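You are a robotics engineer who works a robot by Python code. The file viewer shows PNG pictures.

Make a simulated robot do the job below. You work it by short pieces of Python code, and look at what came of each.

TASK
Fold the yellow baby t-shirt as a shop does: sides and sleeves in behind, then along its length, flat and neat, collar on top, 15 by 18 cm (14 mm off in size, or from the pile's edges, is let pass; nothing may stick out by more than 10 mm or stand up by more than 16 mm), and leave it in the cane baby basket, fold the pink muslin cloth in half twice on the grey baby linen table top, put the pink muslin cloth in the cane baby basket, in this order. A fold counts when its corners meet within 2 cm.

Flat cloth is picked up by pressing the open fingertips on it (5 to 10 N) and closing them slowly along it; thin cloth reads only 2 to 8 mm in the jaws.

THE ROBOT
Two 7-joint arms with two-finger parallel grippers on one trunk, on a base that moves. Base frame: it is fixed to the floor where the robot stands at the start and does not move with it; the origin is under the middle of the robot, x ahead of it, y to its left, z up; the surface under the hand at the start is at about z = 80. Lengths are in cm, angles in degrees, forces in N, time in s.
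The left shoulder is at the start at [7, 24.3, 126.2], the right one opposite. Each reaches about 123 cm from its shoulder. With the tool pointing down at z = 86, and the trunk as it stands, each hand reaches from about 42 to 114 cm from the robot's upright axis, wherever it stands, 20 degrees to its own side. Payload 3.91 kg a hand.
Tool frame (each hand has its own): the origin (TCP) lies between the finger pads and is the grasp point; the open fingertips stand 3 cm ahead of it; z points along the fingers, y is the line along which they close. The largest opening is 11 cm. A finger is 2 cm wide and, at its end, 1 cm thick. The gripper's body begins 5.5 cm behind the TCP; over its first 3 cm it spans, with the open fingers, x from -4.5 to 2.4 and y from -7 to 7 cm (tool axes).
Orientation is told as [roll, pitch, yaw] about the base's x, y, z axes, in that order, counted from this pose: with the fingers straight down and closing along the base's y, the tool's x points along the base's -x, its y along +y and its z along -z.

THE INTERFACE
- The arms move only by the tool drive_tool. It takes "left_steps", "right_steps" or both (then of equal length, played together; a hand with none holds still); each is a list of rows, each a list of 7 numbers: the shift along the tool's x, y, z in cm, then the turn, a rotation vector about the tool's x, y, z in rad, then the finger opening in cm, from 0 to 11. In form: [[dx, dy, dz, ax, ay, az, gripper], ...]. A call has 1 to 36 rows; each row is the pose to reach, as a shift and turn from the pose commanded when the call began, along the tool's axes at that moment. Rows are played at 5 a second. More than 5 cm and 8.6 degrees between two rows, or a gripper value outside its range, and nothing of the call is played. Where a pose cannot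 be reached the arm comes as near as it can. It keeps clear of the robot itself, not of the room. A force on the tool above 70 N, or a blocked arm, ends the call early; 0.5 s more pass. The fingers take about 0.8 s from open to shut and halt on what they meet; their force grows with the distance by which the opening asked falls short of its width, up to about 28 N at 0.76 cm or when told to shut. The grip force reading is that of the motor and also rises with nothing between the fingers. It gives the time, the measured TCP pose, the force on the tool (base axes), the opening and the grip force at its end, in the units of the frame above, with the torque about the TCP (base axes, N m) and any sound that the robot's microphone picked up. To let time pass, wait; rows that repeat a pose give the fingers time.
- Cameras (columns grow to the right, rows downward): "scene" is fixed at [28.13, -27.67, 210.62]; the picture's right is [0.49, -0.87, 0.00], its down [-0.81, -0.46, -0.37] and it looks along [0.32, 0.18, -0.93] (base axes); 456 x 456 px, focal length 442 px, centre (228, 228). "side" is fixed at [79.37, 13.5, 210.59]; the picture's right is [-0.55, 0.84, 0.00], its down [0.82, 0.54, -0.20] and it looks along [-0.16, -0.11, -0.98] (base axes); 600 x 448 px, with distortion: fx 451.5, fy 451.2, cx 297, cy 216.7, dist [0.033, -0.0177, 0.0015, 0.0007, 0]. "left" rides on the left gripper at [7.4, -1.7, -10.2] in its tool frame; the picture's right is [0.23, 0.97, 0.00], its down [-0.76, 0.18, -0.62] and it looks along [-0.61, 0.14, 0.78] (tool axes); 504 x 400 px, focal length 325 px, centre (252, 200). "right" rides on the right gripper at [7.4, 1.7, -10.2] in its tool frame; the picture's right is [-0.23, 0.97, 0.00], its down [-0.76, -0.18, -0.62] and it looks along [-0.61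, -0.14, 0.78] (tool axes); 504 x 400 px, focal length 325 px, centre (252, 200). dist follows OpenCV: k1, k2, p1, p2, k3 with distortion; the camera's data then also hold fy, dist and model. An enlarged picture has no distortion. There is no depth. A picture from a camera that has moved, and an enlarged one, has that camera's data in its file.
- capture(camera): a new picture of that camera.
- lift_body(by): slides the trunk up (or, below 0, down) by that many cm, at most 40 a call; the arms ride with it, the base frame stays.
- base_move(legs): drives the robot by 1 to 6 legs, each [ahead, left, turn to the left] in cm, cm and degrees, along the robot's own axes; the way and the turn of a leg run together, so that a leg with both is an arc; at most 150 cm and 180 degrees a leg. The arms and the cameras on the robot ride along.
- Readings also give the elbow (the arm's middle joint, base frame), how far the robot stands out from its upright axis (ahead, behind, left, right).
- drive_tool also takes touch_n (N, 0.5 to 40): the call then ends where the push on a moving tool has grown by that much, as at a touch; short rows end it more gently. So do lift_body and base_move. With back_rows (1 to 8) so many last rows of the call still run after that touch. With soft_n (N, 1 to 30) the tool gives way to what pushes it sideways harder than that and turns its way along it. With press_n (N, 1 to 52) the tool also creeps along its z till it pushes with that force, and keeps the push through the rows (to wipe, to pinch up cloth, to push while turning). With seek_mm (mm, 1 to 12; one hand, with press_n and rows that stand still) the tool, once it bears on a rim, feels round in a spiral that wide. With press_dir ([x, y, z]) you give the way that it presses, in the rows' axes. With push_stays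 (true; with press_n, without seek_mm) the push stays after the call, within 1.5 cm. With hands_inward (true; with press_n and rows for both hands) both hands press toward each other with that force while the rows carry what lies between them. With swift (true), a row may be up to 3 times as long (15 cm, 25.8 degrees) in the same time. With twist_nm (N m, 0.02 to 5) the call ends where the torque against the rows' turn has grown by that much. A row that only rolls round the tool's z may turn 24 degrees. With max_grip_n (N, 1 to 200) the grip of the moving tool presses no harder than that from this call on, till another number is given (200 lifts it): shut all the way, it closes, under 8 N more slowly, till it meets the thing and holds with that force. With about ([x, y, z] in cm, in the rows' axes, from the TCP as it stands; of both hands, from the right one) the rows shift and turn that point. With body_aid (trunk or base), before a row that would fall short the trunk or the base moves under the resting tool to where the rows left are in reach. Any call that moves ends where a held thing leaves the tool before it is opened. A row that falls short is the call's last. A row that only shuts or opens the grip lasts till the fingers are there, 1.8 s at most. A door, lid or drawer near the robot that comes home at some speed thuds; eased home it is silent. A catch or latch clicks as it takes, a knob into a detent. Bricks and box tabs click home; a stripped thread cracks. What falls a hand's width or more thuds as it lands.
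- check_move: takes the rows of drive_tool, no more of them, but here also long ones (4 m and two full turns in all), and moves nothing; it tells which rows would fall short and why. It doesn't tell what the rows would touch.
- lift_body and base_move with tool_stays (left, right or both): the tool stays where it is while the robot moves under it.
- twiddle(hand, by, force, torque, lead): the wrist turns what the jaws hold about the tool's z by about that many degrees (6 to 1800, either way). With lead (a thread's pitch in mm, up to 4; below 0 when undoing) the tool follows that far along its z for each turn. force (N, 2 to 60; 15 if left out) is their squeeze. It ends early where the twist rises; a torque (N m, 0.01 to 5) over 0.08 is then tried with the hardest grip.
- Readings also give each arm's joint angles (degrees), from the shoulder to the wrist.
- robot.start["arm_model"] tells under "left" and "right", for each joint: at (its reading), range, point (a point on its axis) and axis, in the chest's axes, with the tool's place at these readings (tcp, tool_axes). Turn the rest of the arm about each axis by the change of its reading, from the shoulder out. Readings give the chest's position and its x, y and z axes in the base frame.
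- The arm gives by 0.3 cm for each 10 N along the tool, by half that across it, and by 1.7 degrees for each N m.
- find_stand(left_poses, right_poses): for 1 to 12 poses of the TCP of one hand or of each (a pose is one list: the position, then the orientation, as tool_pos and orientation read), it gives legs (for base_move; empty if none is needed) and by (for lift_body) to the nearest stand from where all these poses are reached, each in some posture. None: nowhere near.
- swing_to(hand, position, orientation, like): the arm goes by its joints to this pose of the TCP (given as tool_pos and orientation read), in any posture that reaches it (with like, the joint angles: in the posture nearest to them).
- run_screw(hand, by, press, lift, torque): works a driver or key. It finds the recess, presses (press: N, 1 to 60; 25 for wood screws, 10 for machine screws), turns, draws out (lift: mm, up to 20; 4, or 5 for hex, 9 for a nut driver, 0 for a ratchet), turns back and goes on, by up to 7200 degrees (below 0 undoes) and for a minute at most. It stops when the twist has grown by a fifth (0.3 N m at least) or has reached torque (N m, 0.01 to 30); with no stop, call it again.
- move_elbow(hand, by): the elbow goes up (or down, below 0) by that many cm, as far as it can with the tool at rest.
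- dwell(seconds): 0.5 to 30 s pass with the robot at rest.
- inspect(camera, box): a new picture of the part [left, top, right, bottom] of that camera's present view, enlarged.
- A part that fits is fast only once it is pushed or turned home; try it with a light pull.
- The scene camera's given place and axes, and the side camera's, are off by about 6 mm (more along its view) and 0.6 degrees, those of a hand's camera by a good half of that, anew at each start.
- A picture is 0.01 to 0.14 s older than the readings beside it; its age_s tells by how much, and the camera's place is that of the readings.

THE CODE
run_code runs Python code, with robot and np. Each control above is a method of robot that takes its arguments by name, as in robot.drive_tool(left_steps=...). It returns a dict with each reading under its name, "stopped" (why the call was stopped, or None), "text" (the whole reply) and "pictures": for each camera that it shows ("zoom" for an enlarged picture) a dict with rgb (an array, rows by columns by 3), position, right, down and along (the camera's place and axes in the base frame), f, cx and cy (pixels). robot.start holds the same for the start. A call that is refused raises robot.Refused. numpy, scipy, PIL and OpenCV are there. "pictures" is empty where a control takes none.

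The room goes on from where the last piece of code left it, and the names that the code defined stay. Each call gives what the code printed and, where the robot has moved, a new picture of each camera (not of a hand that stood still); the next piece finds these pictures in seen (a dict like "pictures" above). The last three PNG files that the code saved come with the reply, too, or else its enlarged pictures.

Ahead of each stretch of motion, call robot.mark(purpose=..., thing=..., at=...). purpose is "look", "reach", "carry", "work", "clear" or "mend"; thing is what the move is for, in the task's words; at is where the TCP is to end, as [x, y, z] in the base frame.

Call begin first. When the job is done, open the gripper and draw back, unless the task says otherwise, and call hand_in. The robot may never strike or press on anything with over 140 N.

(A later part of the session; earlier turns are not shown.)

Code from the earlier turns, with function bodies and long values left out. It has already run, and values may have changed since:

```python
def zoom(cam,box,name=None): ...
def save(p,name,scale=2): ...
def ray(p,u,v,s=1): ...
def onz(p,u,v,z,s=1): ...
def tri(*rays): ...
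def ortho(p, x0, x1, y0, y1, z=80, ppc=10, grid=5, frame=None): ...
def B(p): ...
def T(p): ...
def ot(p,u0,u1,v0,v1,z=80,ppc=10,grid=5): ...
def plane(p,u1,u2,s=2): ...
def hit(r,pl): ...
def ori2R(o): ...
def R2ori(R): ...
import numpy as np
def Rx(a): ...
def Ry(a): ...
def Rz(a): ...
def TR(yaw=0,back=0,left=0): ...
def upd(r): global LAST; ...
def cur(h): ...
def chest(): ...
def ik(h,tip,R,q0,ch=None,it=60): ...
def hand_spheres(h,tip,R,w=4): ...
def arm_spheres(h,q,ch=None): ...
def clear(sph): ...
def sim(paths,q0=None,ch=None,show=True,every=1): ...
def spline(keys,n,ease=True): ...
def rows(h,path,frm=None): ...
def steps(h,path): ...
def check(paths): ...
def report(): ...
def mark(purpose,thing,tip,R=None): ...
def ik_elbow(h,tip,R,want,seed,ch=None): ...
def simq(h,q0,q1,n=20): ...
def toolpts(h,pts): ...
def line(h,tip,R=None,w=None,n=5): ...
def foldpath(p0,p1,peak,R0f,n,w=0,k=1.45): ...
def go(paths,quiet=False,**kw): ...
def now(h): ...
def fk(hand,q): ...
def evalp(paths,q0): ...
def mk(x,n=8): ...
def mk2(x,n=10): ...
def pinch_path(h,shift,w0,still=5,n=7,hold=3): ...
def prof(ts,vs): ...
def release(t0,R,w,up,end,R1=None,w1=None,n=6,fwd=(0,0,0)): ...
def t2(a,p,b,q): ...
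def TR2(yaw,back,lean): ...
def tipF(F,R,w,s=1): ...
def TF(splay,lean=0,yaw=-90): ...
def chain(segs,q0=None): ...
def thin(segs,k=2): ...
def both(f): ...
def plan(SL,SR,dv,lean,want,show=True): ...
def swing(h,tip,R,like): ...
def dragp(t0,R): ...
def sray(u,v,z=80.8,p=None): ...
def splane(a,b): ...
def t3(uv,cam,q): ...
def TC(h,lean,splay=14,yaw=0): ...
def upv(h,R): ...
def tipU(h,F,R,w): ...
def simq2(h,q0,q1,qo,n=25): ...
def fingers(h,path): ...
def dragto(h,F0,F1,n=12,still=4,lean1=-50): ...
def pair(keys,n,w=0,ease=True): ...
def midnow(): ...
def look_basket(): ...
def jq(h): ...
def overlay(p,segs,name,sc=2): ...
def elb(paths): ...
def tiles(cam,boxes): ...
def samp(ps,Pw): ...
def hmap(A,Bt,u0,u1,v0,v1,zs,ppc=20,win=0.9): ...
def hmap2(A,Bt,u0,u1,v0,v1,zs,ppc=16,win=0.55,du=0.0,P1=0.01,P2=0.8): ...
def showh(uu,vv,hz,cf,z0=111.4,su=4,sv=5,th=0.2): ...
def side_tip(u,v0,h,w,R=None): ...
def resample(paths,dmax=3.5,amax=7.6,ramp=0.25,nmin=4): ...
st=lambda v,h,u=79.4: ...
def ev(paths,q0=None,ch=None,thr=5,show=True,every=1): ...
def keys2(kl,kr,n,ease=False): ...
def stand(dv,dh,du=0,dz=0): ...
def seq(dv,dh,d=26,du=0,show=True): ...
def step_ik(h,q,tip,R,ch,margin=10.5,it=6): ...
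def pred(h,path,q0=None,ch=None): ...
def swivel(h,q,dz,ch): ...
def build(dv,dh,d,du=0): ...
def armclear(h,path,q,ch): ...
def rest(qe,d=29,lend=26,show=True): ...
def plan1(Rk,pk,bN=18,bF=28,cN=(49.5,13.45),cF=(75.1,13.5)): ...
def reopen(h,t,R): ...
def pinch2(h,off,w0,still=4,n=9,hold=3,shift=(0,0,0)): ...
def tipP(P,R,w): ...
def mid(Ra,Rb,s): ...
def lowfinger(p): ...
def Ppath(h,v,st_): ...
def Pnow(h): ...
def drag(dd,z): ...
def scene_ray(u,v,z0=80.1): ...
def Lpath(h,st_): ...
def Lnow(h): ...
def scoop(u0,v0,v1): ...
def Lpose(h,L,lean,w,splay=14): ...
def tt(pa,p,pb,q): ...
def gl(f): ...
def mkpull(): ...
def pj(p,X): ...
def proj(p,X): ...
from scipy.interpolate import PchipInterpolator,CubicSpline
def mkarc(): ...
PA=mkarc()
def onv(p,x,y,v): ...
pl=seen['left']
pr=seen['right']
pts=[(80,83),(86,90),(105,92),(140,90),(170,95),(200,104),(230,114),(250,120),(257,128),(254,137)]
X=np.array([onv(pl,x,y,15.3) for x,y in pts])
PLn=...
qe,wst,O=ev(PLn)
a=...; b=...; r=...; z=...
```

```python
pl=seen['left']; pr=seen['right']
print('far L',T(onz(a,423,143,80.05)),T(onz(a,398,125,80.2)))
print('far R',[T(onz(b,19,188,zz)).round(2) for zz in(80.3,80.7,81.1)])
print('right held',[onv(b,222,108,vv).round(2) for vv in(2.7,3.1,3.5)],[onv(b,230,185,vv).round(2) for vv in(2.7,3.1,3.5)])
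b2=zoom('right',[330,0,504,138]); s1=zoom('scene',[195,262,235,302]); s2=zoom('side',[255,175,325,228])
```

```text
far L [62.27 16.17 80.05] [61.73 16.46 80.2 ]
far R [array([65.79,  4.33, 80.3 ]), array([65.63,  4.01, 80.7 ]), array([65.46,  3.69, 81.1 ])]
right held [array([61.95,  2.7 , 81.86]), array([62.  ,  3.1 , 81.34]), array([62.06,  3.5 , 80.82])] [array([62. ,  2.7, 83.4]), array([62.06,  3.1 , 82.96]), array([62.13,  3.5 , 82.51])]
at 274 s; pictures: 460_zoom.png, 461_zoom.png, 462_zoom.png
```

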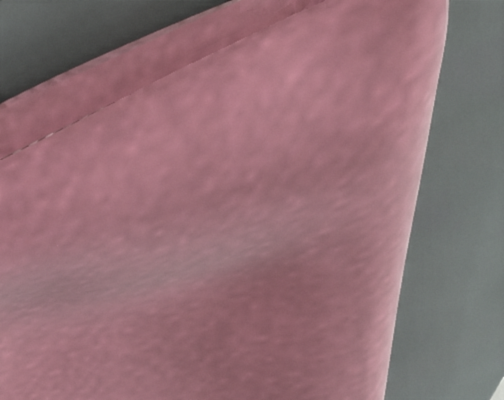

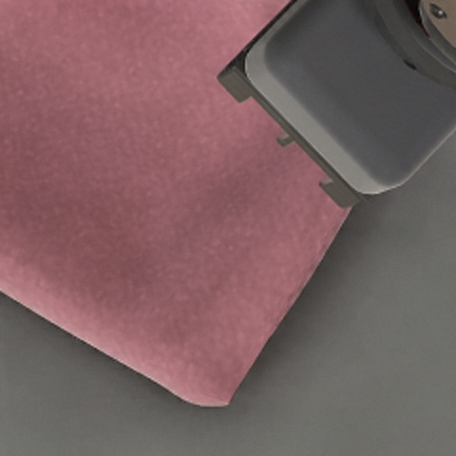

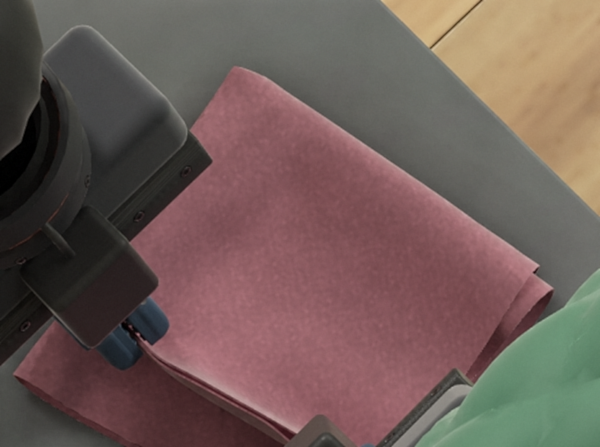

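```python
print(tt(s1,(229,404),s2,(236,67)))
print(tt(s1,(190,402),s2,(272,79)))
s3=zoom('scene',[168,255,198,285]); s4=zoom('side',[268,175,298,197]); s5=zoom('scene',[205,285,225,305])
b3=zoom('right',[200,0,504,241])
save(s4,'s4.png',1); save(s5,'s5.png',1); save(b3,'b3.png',2)
```

```text
(array([52.57,  1.3 , 80.89]), array([0.06, 0.06]))
(array([51.94,  2.29, 80.22]), array([0.18, 0.18]))
at 274 s; pictures: s4.png, s5.png, b3.png
```

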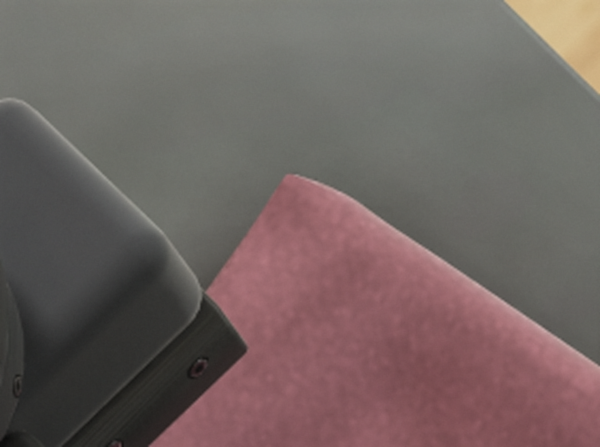

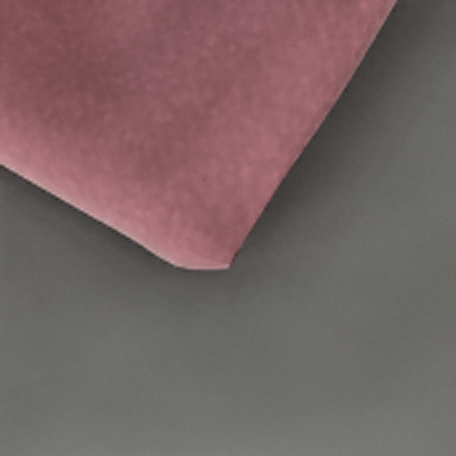

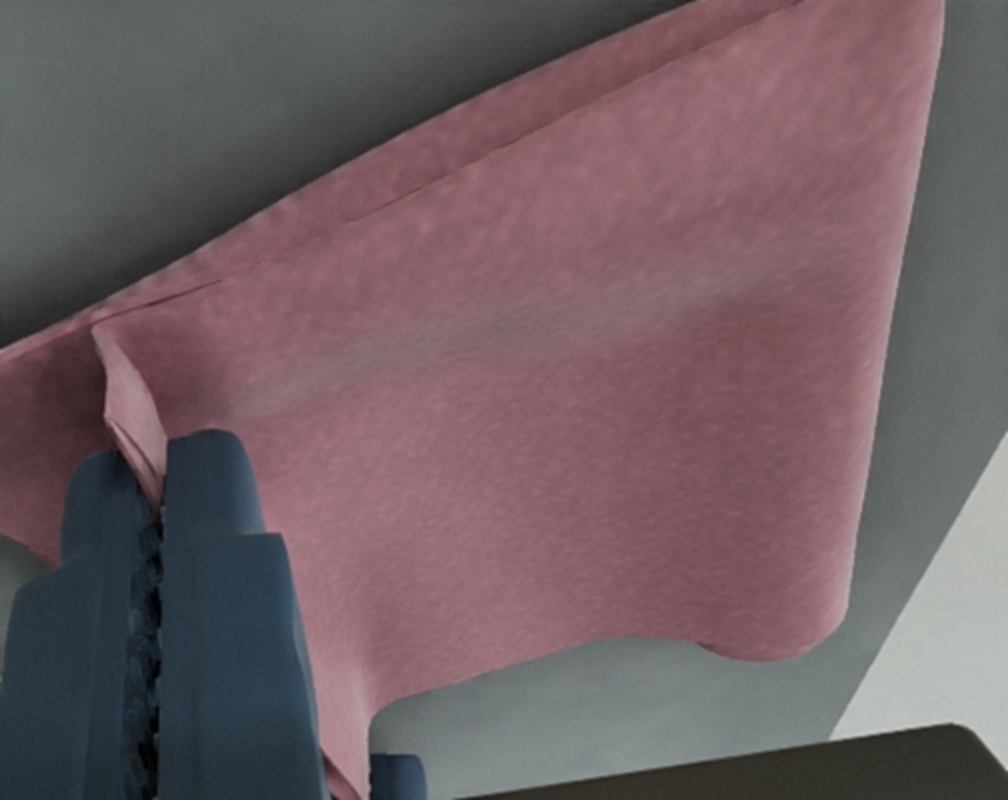

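```python
e1=zoom('right',[150,65,240,136]); e2=zoom('right',[270,20,370,99]); e3=zoom('left',[55,55,155,134])
save(e1,'e1.png',2); save(e2,'e2.png',2); save(e3,'e3.png',2)
```

```text
at 274 s; pictures: e1.png, e2.png, e3.png
```

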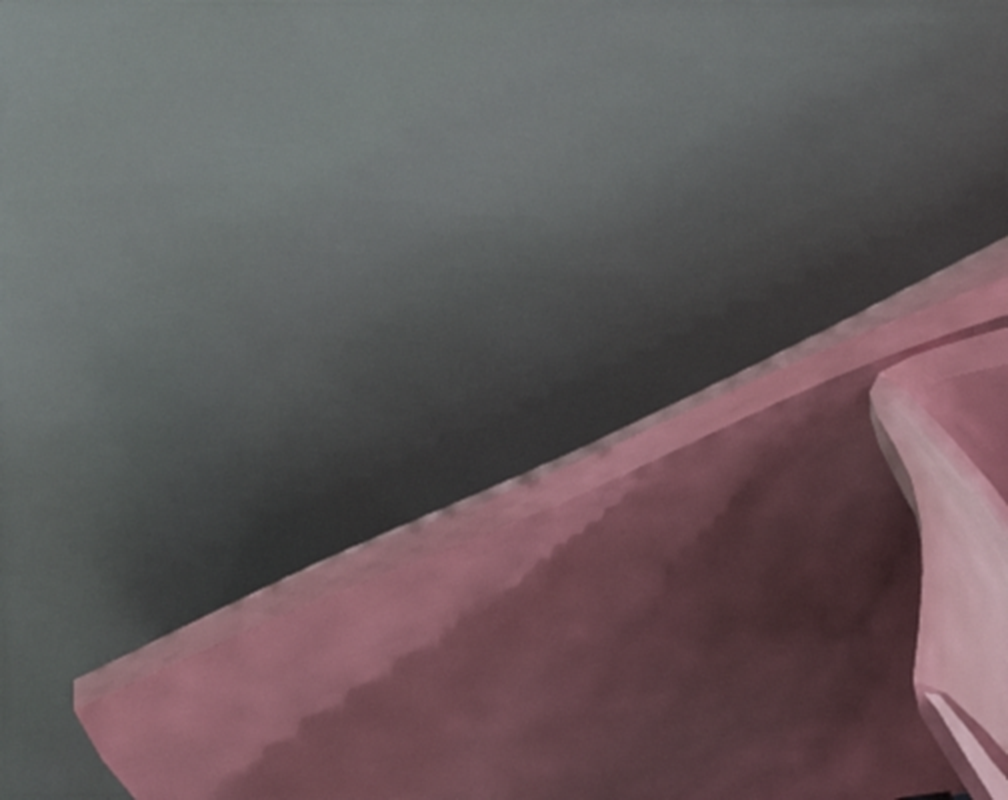

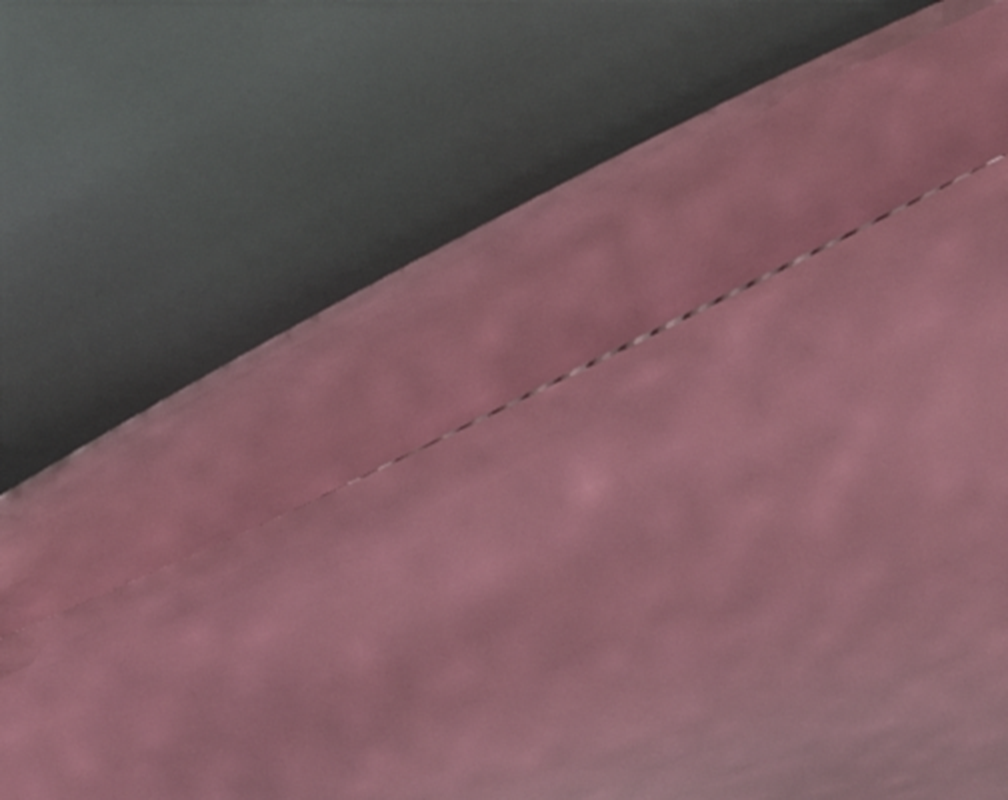

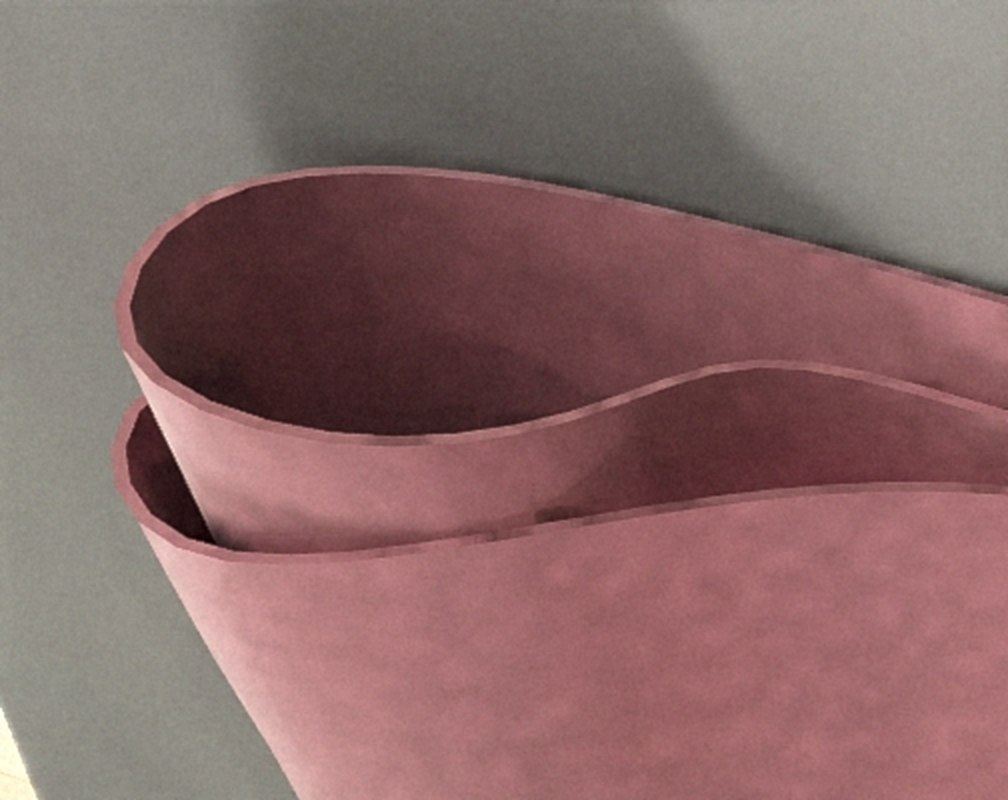

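```python
def mkup():
    out={}
    for h,K,le in(('left',[(57.3,15.0,85.8),(53.6,14.6,89.2),(49.9,14.1,91.5)],-6),('right',[(59.6,5.6,86.0),(56.0,5.2,89.7),(52.2,4.7,92.3)],-6)):
        t_,Ra=now(h); K=np.vstack([t_,K]); s=np.r_[0,np.cumsum(np.linalg.norm(np.diff(K,axis=0),axis=1))]; s/=s[-1]
        cs=CubicSpline(s,K,bc_type='natural')
        out[h]=[(cs(x),mid(Ra,TC(h,le,splay=15,yaw=6),x),0) for x in np.linspace(0,1,31)[1:]]
    return resample(out,dmax=2.8,amax=7)
PU=mkup(); print(len(PU['left'])); qe,wst,O=ev(PU)
print([round(float(np.linalg.norm(p[0]-q[0])),1) for p,q in zip(PU['left'],PU['right'])])
if min(v[0] for v in wst.values())>2:
    mark('mend','pink muslin cloth',PU['left'][-1][0],PU['left'][-1][1])
    r=go(PU); print([k for k in r if 'leant' in k])
    z=zoom('scene',[160,220,260,320]); save(ot(z,42,68,-4,22,ppc=30,z=80.2,grid=2),'pk.png',1)
    a=zoom('left',[130,0,400,214]); b=zoom('right',[110,0,380,214]); save(a,'a.png',2); save(b,'b.png',2)
```

```text
8
{'l arm shelf': (3.9, 0), 'l hand shelf': (3.6, 0), 'r arm shelf': (3.0, 0), 'r hand shelf': (3.7, 0), 'arms': (3.8, 7)}
   left elbow v 20.7 25.1 z 109.1 110.1 end [ -3.  25. 109.] q [ 27.  34. -45. 101.  55. -87. -75.] q4max 101.0
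   right elbow v -49.4 -48.5 z 117.3 119.5 end [ 66. -48. 119.] q [ 52.  29. -86. 106.  44. -73.  17.] q4max 106.0
[9.7, 9.7, 9.7, 9.7, 9.7, 9.7, 9.7, 9.7]
t 276.8 stopped None
  left tip [49.82 14.19 91.43] z [ 0.13 -0.25 -0.96] y [0.99 0.1  0.11] F [ 1.75 -0.03 -0.2 ] w 0.22 gf 22.3 elbow [ -3.34  24.97 109.4 ] q [27.4, 34.1, -44.8, 102.2, 55.6, -87.3, -74.5]
  right tip [52.09  4.83 92.33] z [ 0.08  0.26 -0.96] y [-0.99 -0.1  -0.11] F [-0.44  0.62 -0.1 ] w 0.22 gf 28.1 elbow [ 65.6  -48.75 119.7 ] q [52.6, 29.1, -85.7, 107.0, 44.1, -73.4, 17.2]
  chest [  1.82 -34.72 149.18] {}
[]
at 277 s; pictures: scene, right, left, side, pk.png, a.png, b.png
```

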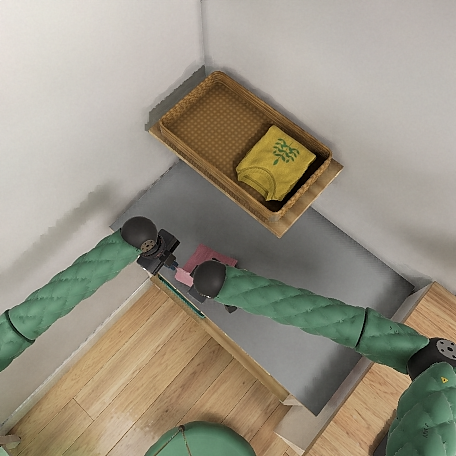

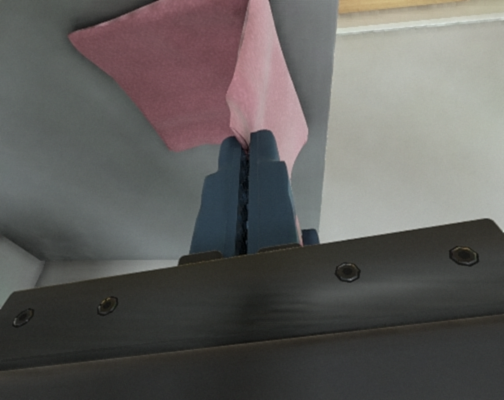

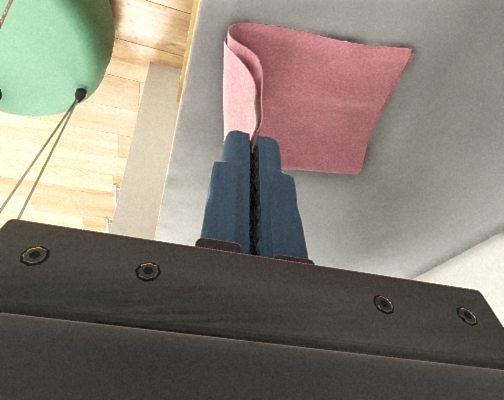

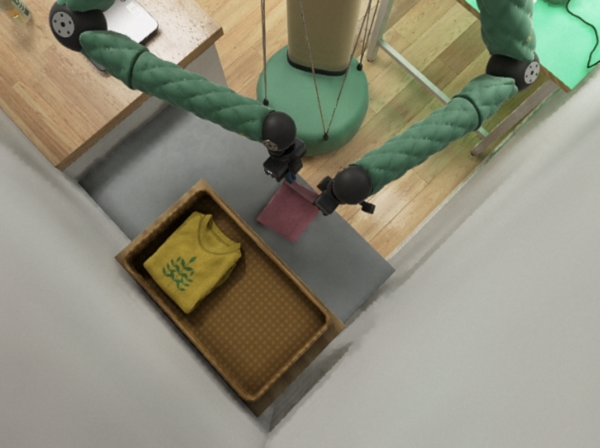

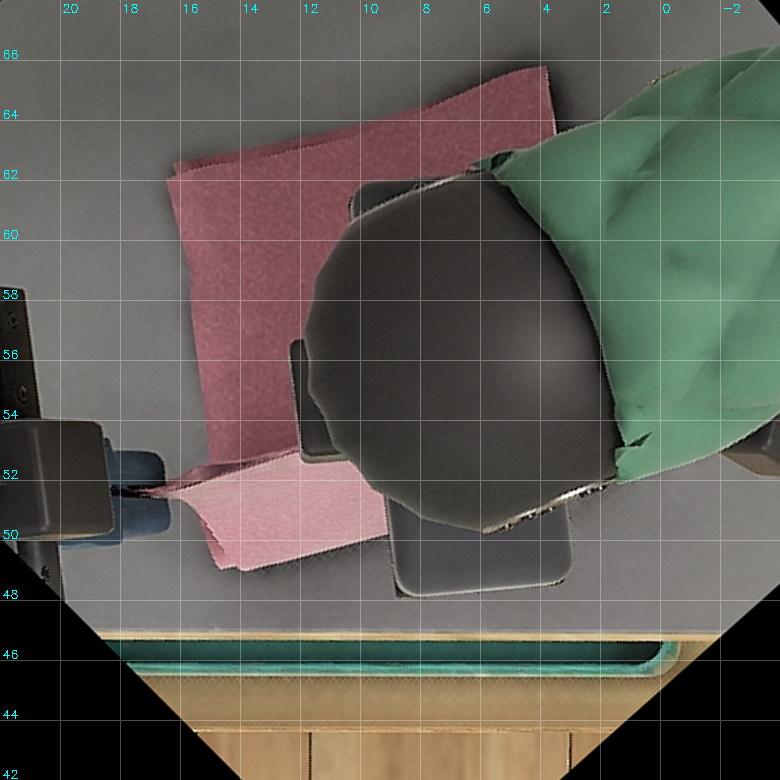

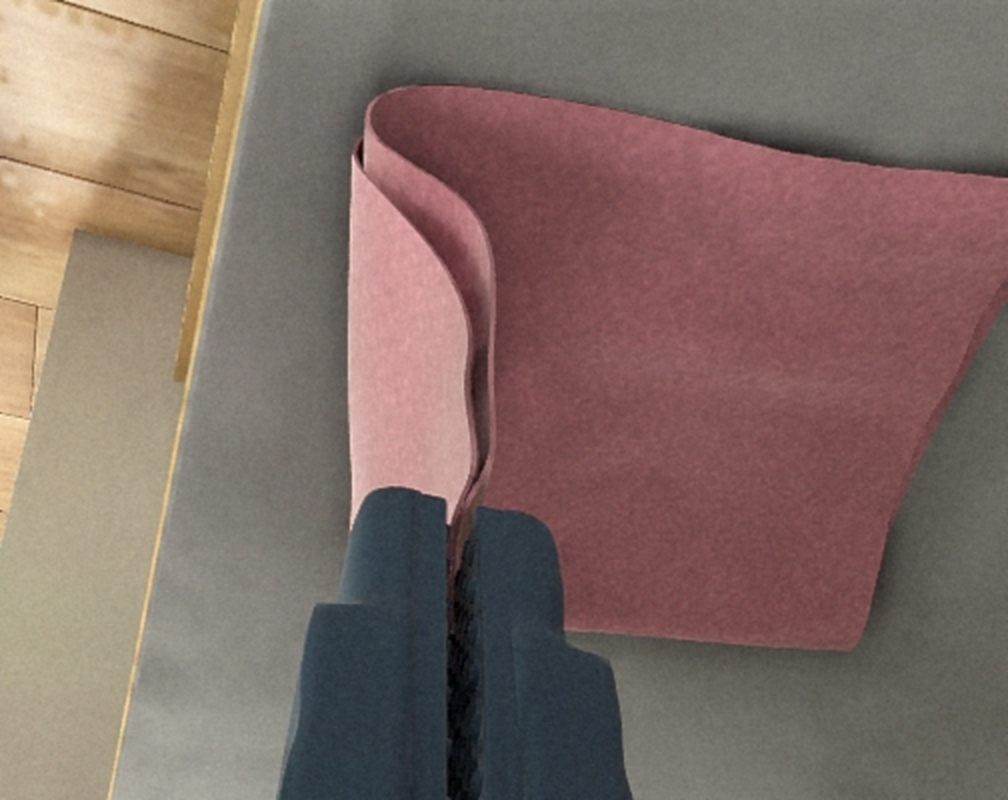

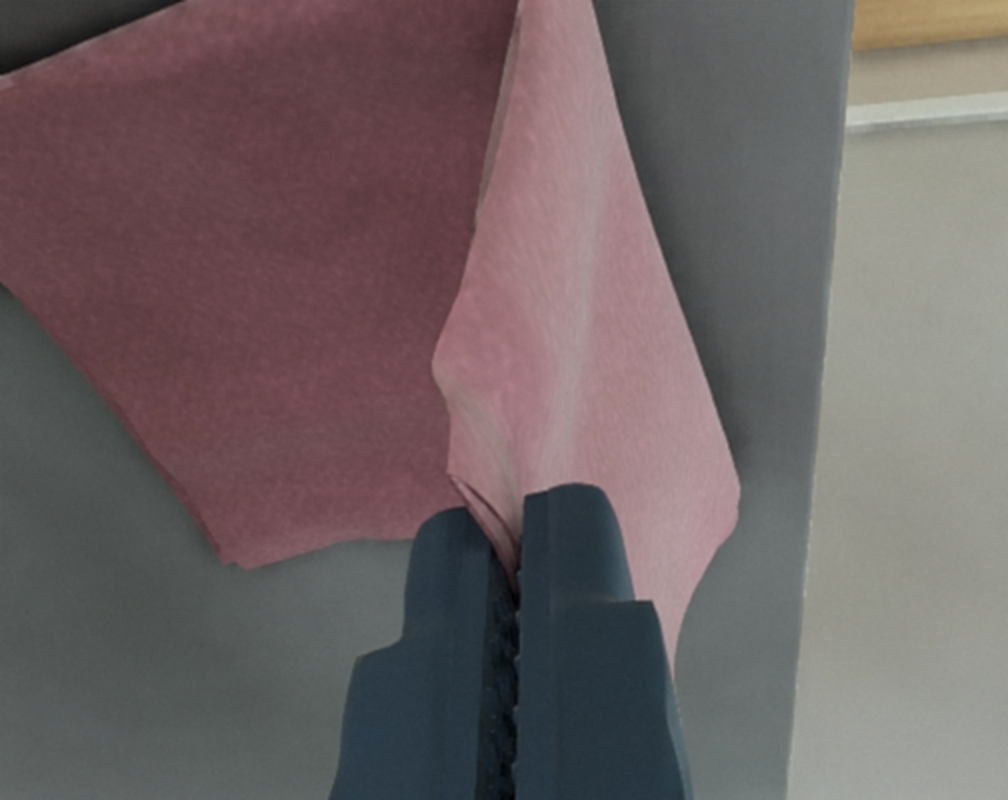

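```python
s2=zoom('side',[252,168,322,220]); b3=zoom('right',[190,0,320,103]); a3=zoom('left',[240,100,400,227])
save(s2,'s2.png',2); save(b3,'b3.png',1); save(a3,'a3.png',1)
```

```text
at 277 s; pictures: s2.png, b3.png, a3.png
```

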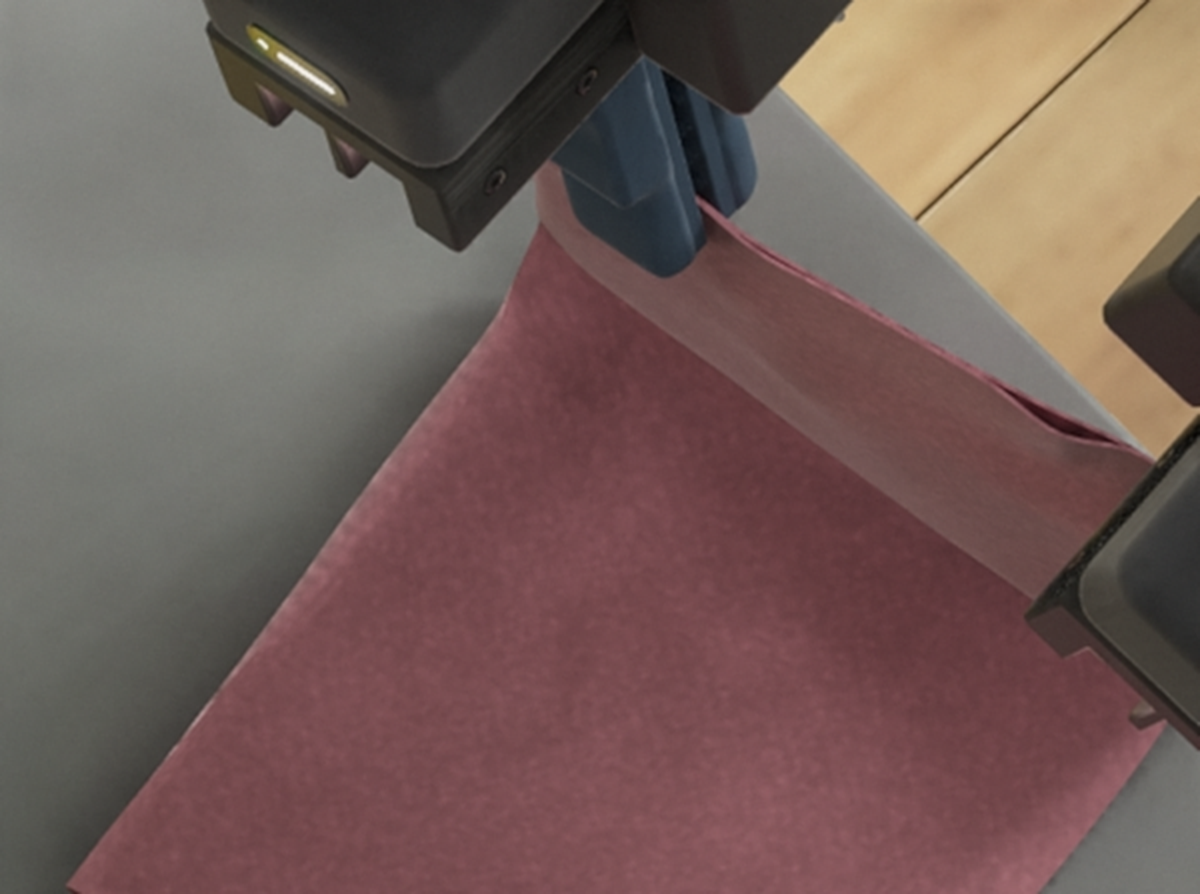

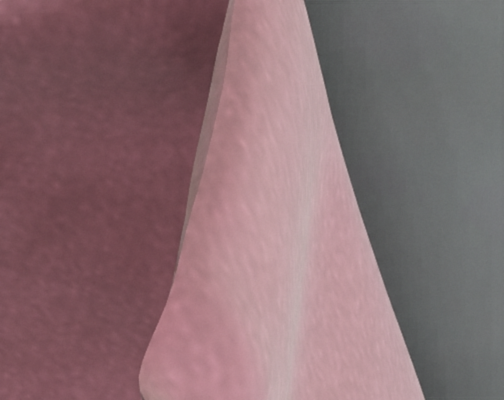

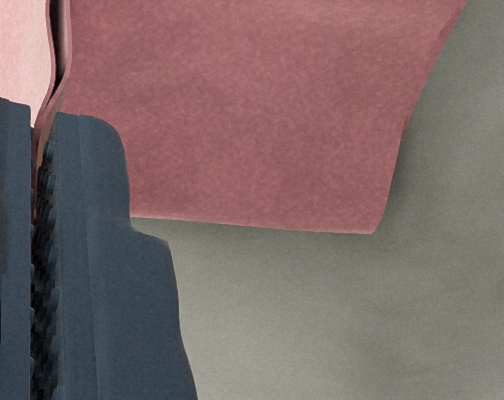

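```python
def mkdn():
    out={}
    for h,K,le in(('left',[(50.8,14.2,92.7),(53.3,14.5,92.4),(55.9,14.8,90.6),(58.0,15.05,87.9),(59.35,15.2,84.9),(59.8,15.3,82.3)],8),
                  ('right',[(53.5,4.9,93.7),(56.2,5.2,93.3),(59.0,5.55,91.3),(61.2,5.85,88.3),(62.6,6.05,85.1),(63.1,6.1,82.4)],0)):
        t_,Ra=now(h); K=np.vstack([t_,K]); s=np.r_[0,np.cumsum(np.linalg.norm(np.diff(K,axis=0),axis=1))]; s/=s[-1]
        cs=CubicSpline(s,K,bc_type='natural')
        out[h]=[(cs(x),mid(Ra,TC(h,le,splay=18,yaw=9),x*x),0) for x in np.linspace(0,1,41)[1:]]
    return resample(out,dmax=2.0,amax=7)
PDn=mkdn(); print(len(PDn['left'])); qe,wst,O=ev(PDn)
print([round(float(np.linalg.norm(p[0]-q[0])),1) for p,q in zip(PDn['left'],PDn['right'])])
```

```text
12
{'l hand shelf': (4.9, 10), 'r arm shelf': (1.8, 9), 'r arm rimF': (3.6, 9), 'r arm rimR': (3.6, 9), 'r hand shelf': (2.3, 9), 'r hand rimF': (4.0, 9), 'r hand rimR': (4.0, 9), 'arms': (3.7, 0)}
   left elbow v 20.2 25.4 z 109.0 109.4 end [ 12.  20. 109.] q [ 37.  20. -49.  71.  58. -91. -80.] q4max 101.0
   right elbow v -49.1 -48.4 z 118.2 121.1 end [ 65. -48. 118.] q [ 51.  29. -84.  86.  57. -57.  -5.] q4max 106.0
[9.7, 9.7, 9.7, 9.8, 9.8, 9.8, 9.7, 9.7, 9.7, 9.7, 9.8, 9.8]
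at 277 s; pictures: none, as the robot has not moved
```

```python
def mkdn():
    out={}
    for h,K,le in(('left',[(50.8,14.2,92.7),(53.3,14.5,92.4),(55.9,14.8,90.6),(58.0,15.05,87.9),(59.35,15.2,84.9),(59.8,15.3,82.3)],8),
                  ('right',[(53.5,4.9,93.7),(56.2,5.2,93.3),(59.0,5.55,91.3),(61.2,5.85,88.3),(62.6,6.05,85.1),(63.1,6.1,82.4)],-4)):
        t_,Ra=now(h); K=np.vstack([t_,K]); s=np.r_[0,np.cumsum(np.linalg.norm(np.diff(K,axis=0),axis=1))]; s/=s[-1]
        cs=CubicSpline(s,K,bc_type='natural')
        out[h]=[(cs(x),mid(Ra,TC(h,le,splay=18,yaw=9),x*x),0) for x in np.linspace(0,1,41)[1:]]
    return resample(out,dmax=2.0,amax=7)
PDn=mkdn(); qe,wst,O=ev(PDn)
if min(v[0] for v in wst.values())>2.5:
    mark('mend','pink muslin cloth',PDn['left'][-1][0],PDn['left'][-1][1])
    r=go(PDn); print([k for k in r if 'leant' in k])
    z=zoom('scene',[160,220,260,320]); save(ot(z,44,70,-4,22,ppc=30,z=80.2,grid=2),'pk.png',1)
    a=zoom('left',[170,80,350,223]); b=zoom('right',[150,60,330,203]); save(a,'a.png',1); save(b,'b.png',1)
```

```text
{'l hand shelf': (4.9, 10), 'r arm shelf': (2.8, 9), 'r arm rimF': (4.6, 9), 'r arm rimR': (4.6, 9), 'r hand shelf': (3.4, 9), 'r hand rimF': (4.9, 8), 'arms': (3.7, 0)}
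   left elbow v 20.2 25.4 z 109.0 109.4 end [ 12.  20. 109.] q [ 37.  20. -49.  71.  58. -91. -80.] q4max 101.0
   right elbow v -49.1 -48.5 z 118.3 121.1 end [ 65. -49. 118.] q [ 51.  29. -85.  88.  52. -57.  -2.] q4max 106.0
t 280.1 stopped None
  left tip [59.85 15.27 82.22] z [-0.08 -0.33 -0.94] y [ 0.98  0.16 -0.14] F [ 2.48 -0.58 -0.9 ] w 0.22 gf 21.6 elbow [ 10.96  20.02 109.  ] q [36.3, 20.2, -48.4, 72.9, 57.7, -91.4, -79.4]
  right tip [63.07  6.13 82.38] z [ 0.02  0.32 -0.95] y [-0.99 -0.15 -0.07] F [-0.59  1.3   0.1 ] w 0.22 gf 27.8 elbow [ 64.69 -49.26 118.2 ] q [50.4, 29.0, -84.6, 89.2, 50.5, -57.5, -0.6]
  chest [  2.08 -34.75 149.13] {}
[]
at 280 s; pictures: scene, right, left, side, pk.png, a.png, b.png
```

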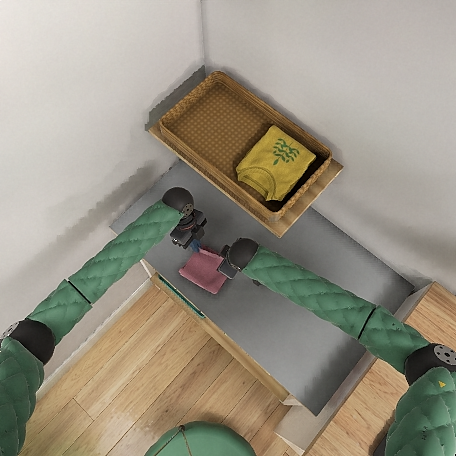

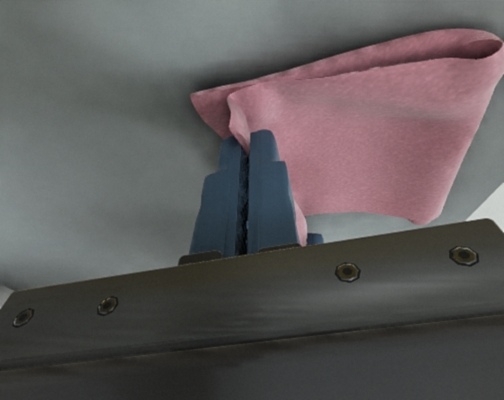

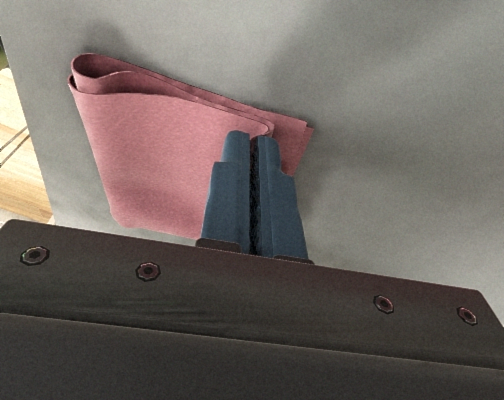

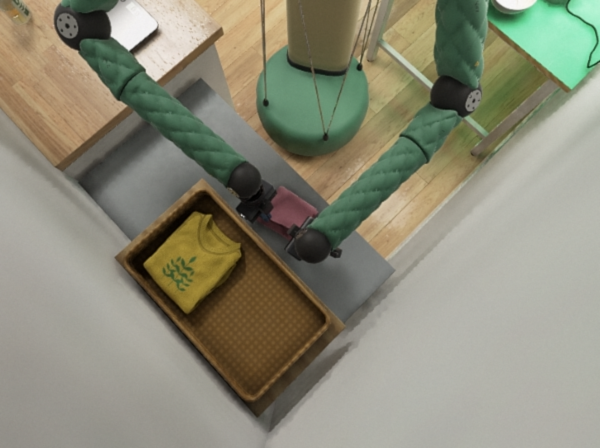

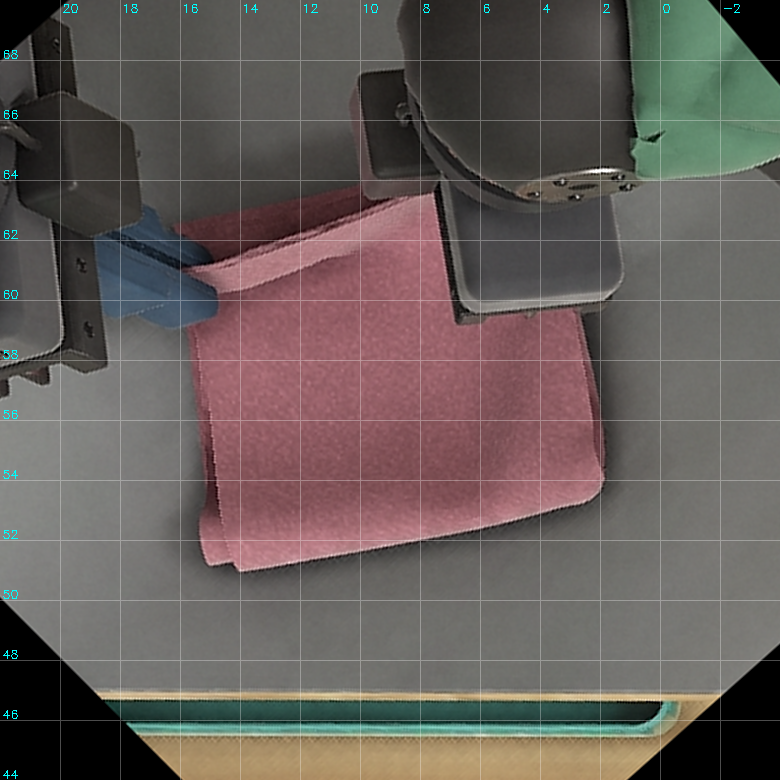

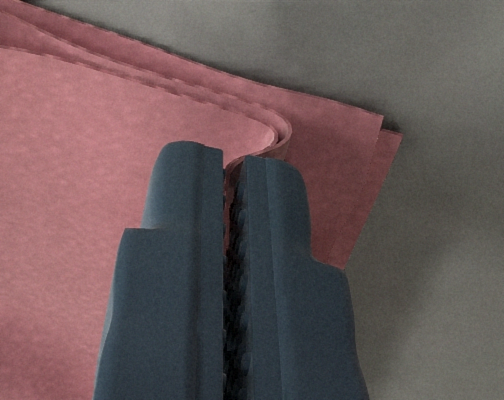

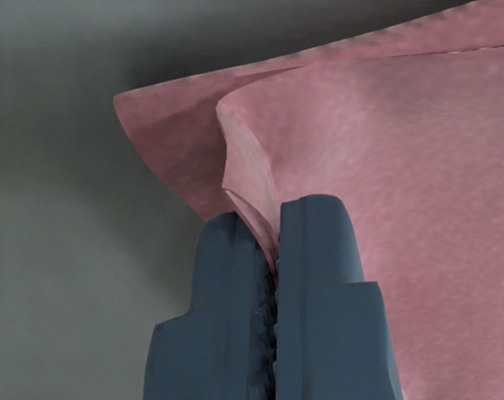

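```python
print('far L',T(onz(a,402,133,80.05)),T(onz(a,383,115,80.2)))
print('left edge',[onv(a,x,y,15.7).round(2) for x,y in[(150,85),(230,110),(275,122),(285,135),(260,152),(235,165)]])
print('far R',[T(onz(b,113,97,zz)).round(2) for zz in(80.3,80.7,81.1)])
print('right bend',[onv(b,218,106,vv).round(2) for vv in(2.9,3.3,3.7)],'corner',[onv(b,224,188,vv).round(2) for vv in(2.9,3.3,3.7)])
b2=zoom('right',[380,0,504,98]); a2=zoom('left',[50,35,190,146])
```

```text
far L [62.26 16.28 80.05] [61.73 16.57 80.2 ]
left edge [array([57.91, 15.7 , 80.96]), array([59.31, 15.7 , 80.7 ]), array([60.12, 15.7 , 80.5 ]), array([60.35, 15.7 , 80.7 ]), array([60.  , 15.7 , 81.34]), array([59.66, 15.7 , 81.86])]
far R [array([65.8 ,  4.37, 80.3 ]), array([65.68,  4.05, 80.7 ]), array([65.57,  3.73, 81.1 ])]
right bend [array([63.79,  2.9 , 82.45]), array([63.86,  3.3 , 81.96]), array([63.93,  3.7 , 81.47])] corner [array([63.65,  2.9 , 84.01]), array([63.71,  3.3 , 83.6 ]), array([63.78,  3.7 , 83.19])]
at 280 s; pictures: 483_zoom.png, 484_zoom.png
```

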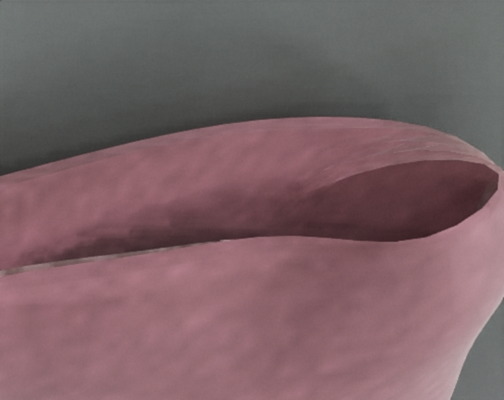

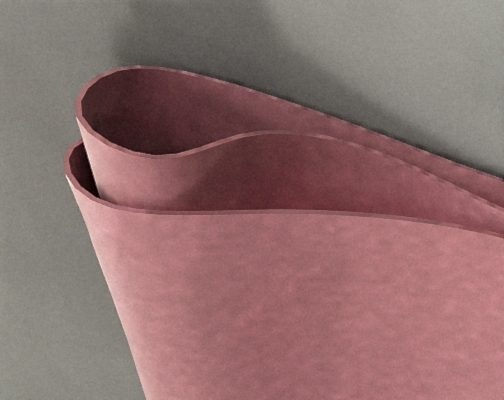

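```python
def mkpath(KK,RR,dmax=2.6,pw=1):
    out={}
    for h in KK:
        t_,Ra=now(h); K=np.vstack([t_,KK[h]]); s=np.r_[0,np.cumsum(np.linalg.norm(np.diff(K,axis=0),axis=1))]; s/=s[-1]
        cs=CubicSpline(s,K,bc_type='natural')
        out[h]=[(cs(x),mid(Ra,RR[h],x**pw),0) for x in np.linspace(0,1,41)[1:]]
    return resample(out,dmax=dmax,amax=7)
PU=mkpath({'left':[(58.0,15.2,85.0),(54.6,14.8,88.3),(50.5,14.1,91.2)],'right':[(61.5,6.1,85.7),(58.3,5.8,89.6),(54.2,5.3,93.1)]},
          {'left':TC('left',-4,splay=17,yaw=9),'right':TC('right',-6,splay=17,yaw=9)})
print(len(PU['left'])); qe,wst,O=ev(PU)
print([round(float(np.linalg.norm(p[0]-q[0])),1) for p,q in zip(PU['left'],PU['right'])])
if min(v[0] for v in wst.values())>2.5:
    mark('mend','pink muslin cloth',PU['left'][-1][0],PU['left'][-1][1])
    r=go(PU); print([k for k in r if 'leant' in k])
    z=zoom('scene',[160,220,260,320]); save(ot(z,44,70,-4,22,ppc=30,z=80.2,grid=2),'pk.png',1)
    a=zoom('left',[130,0,400,214]); b=zoom('right',[110,0,380,214]); save(a,'a.png',1); save(b,'b.png',1)
```

```text
8
{'r arm shelf': (3.0, 0), 'r hand shelf': (3.8, 0), 'arms': (4.8, 6)}
   left elbow v 20.6 24.6 z 108.4 108.8 end [ -2.  25. 109.] q [ 28.  32. -44.  99.  57. -89. -73.] q4max 99.0
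   right elbow v -49.4 -48.8 z 118.3 120.1 end [ 66. -49. 120.] q [ 53.  30. -84. 105.  46. -70.  11.] q4max 105.0
[9.8, 9.8, 9.8, 9.8, 9.8, 9.8, 9.8, 9.7]
t 282.3 stopped None
  left tip [50.49 14.15 91.17] z [ 0.12 -0.28 -0.95] y [0.98 0.16 0.07] F [ 2.16 -0.96  0.1 ] w 0.22 gf 21.7 elbow [ -2.48  24.33 108.8 ] q [27.4, 32.9, -43.7, 100.5, 56.9, -88.3, -72.4]
  right tip [54.13  5.48 93.03] z [ 0.05  0.3  -0.95] y [-0.98 -0.16 -0.1 ] F [-1.12  1.39 -0.5 ] w 0.22 gf 28.5 elbow [ 66.28 -49.52 120.6 ] q [53.6, 30.2, -85.2, 106.1, 46.1, -69.9, 12.2]
  chest [  1.9  -34.73 149.11] {}
[]
at 282 s; pictures: scene, right, left, side, pk.png, a.png, b.png
```

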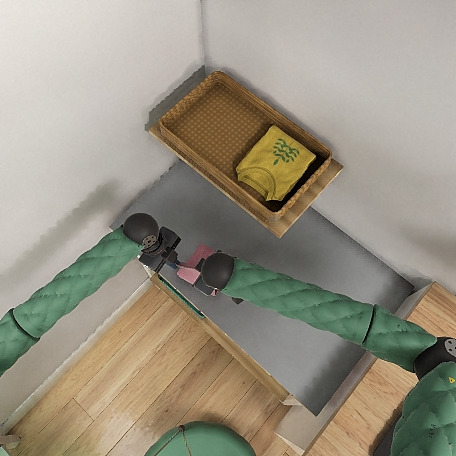

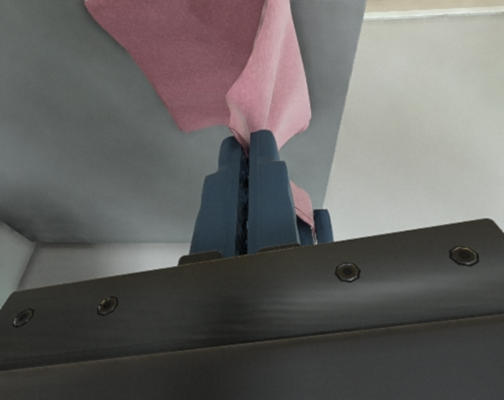

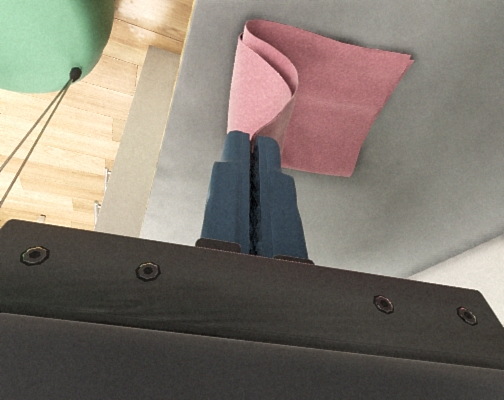

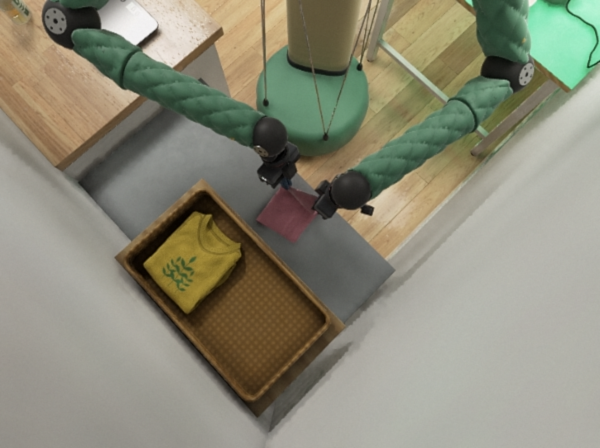

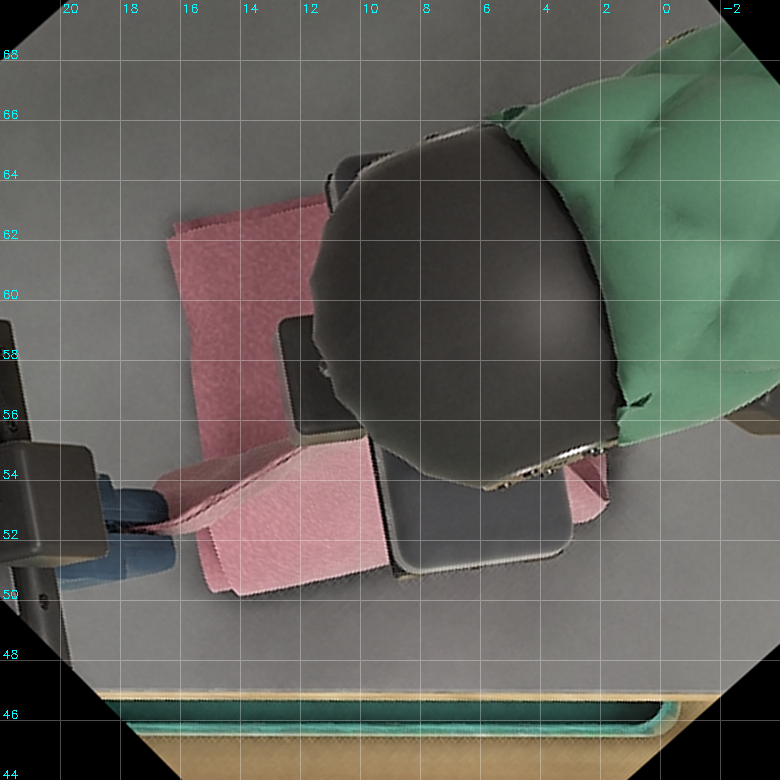

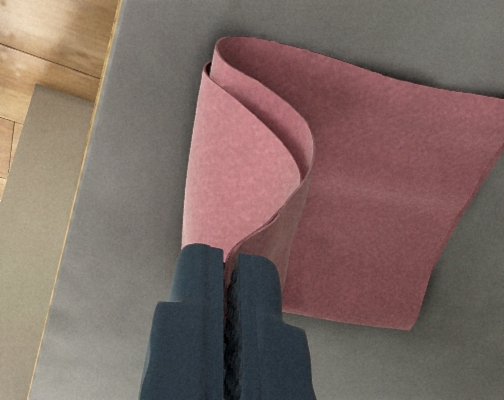

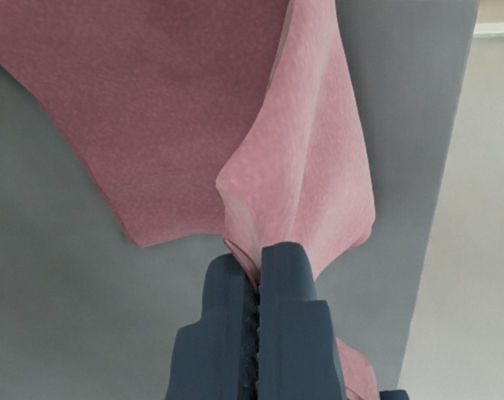

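```python
PDn=mkpath({'left':[(53.1,14.4,89.9),(55.7,14.7,87.5),(57.9,15.05,84.7),(59.4,15.3,82.1)],'right':[(56.7,5.7,92.2),(59.3,5.9,89.7),(61.6,6.15,86.2),(63.1,6.4,82.4)]},
          {'left':TC('left',8,splay=18,yaw=9),'right':TC('right',-3,splay=18,yaw=9)},dmax=2.4,pw=2)
print(len(PDn['left'])); qe,wst,O=ev(PDn)
print([round(float(np.linalg.norm(p[0]-q[0])),1) for p,q in zip(PDn['left'],PDn['right'])])
if min(v[0] for v in wst.values())>2.5:
    mark('mend','pink muslin cloth',PDn['left'][-1][0],PDn['left'][-1][1])
    r=go(PDn); print([k for k in r if 'leant' in k])
    z=zoom('scene',[160,220,260,320]); save(ot(z,44,70,-4,22,ppc=30,z=80.2,grid=2),'pk.png',1)
    a=zoom('left',[170,80,350,223]); b=zoom('right',[150,60,330,203]); save(a,'a.png',1); save(b,'b.png',1)
```

```text
9
{'r arm shelf': (2.7, 8), 'r arm rimF': (4.6, 6), 'r arm rimR': (4.6, 6), 'r hand shelf': (3.4, 6), 'arms': (4.8, 0)}
   left elbow v 20.3 24.5 z 108.3 108.8 end [ 12.  20. 109.] q [ 37.  20. -49.  72.  58. -91. -80.] q4max 98.0
   right elbow v -49.3 -48.2 z 118.3 120.8 end [ 65. -48. 118.] q [ 51.  28. -85.  87.  54. -57.  -3.] q4max 104.0
[9.7, 9.8, 9.8, 9.8, 9.8, 9.8, 9.7, 9.7, 9.6]
t 284.5 stopped None
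  left tip [59.47 15.28 82.05] z [-0.08 -0.33 -0.94] y [ 0.98  0.16 -0.14] F [ 1.99  0.74 -0.5 ] w 0.22 gf 21.6 elbow [ 10.6   20.25 109.  ] q [36.2, 20.6, -48.7, 73.3, 57.9, -91.2, -79.1]
  right tip [63.07  6.47 82.38] z [ 0.    0.31 -0.95] y [-0.99 -0.16 -0.06] F [-0.43  0.11  0.1 ] w 0.22 gf 28.0 elbow [ 64.8  -48.82 118.4 ] q [51.0, 28.7, -85.0, 88.5, 52.3, -57.3, -1.3]
  chest [  2.08 -34.75 149.1 ] {}
[]
at 285 s; pictures: scene, right, left, side, pk.png, a.png, b.png
```

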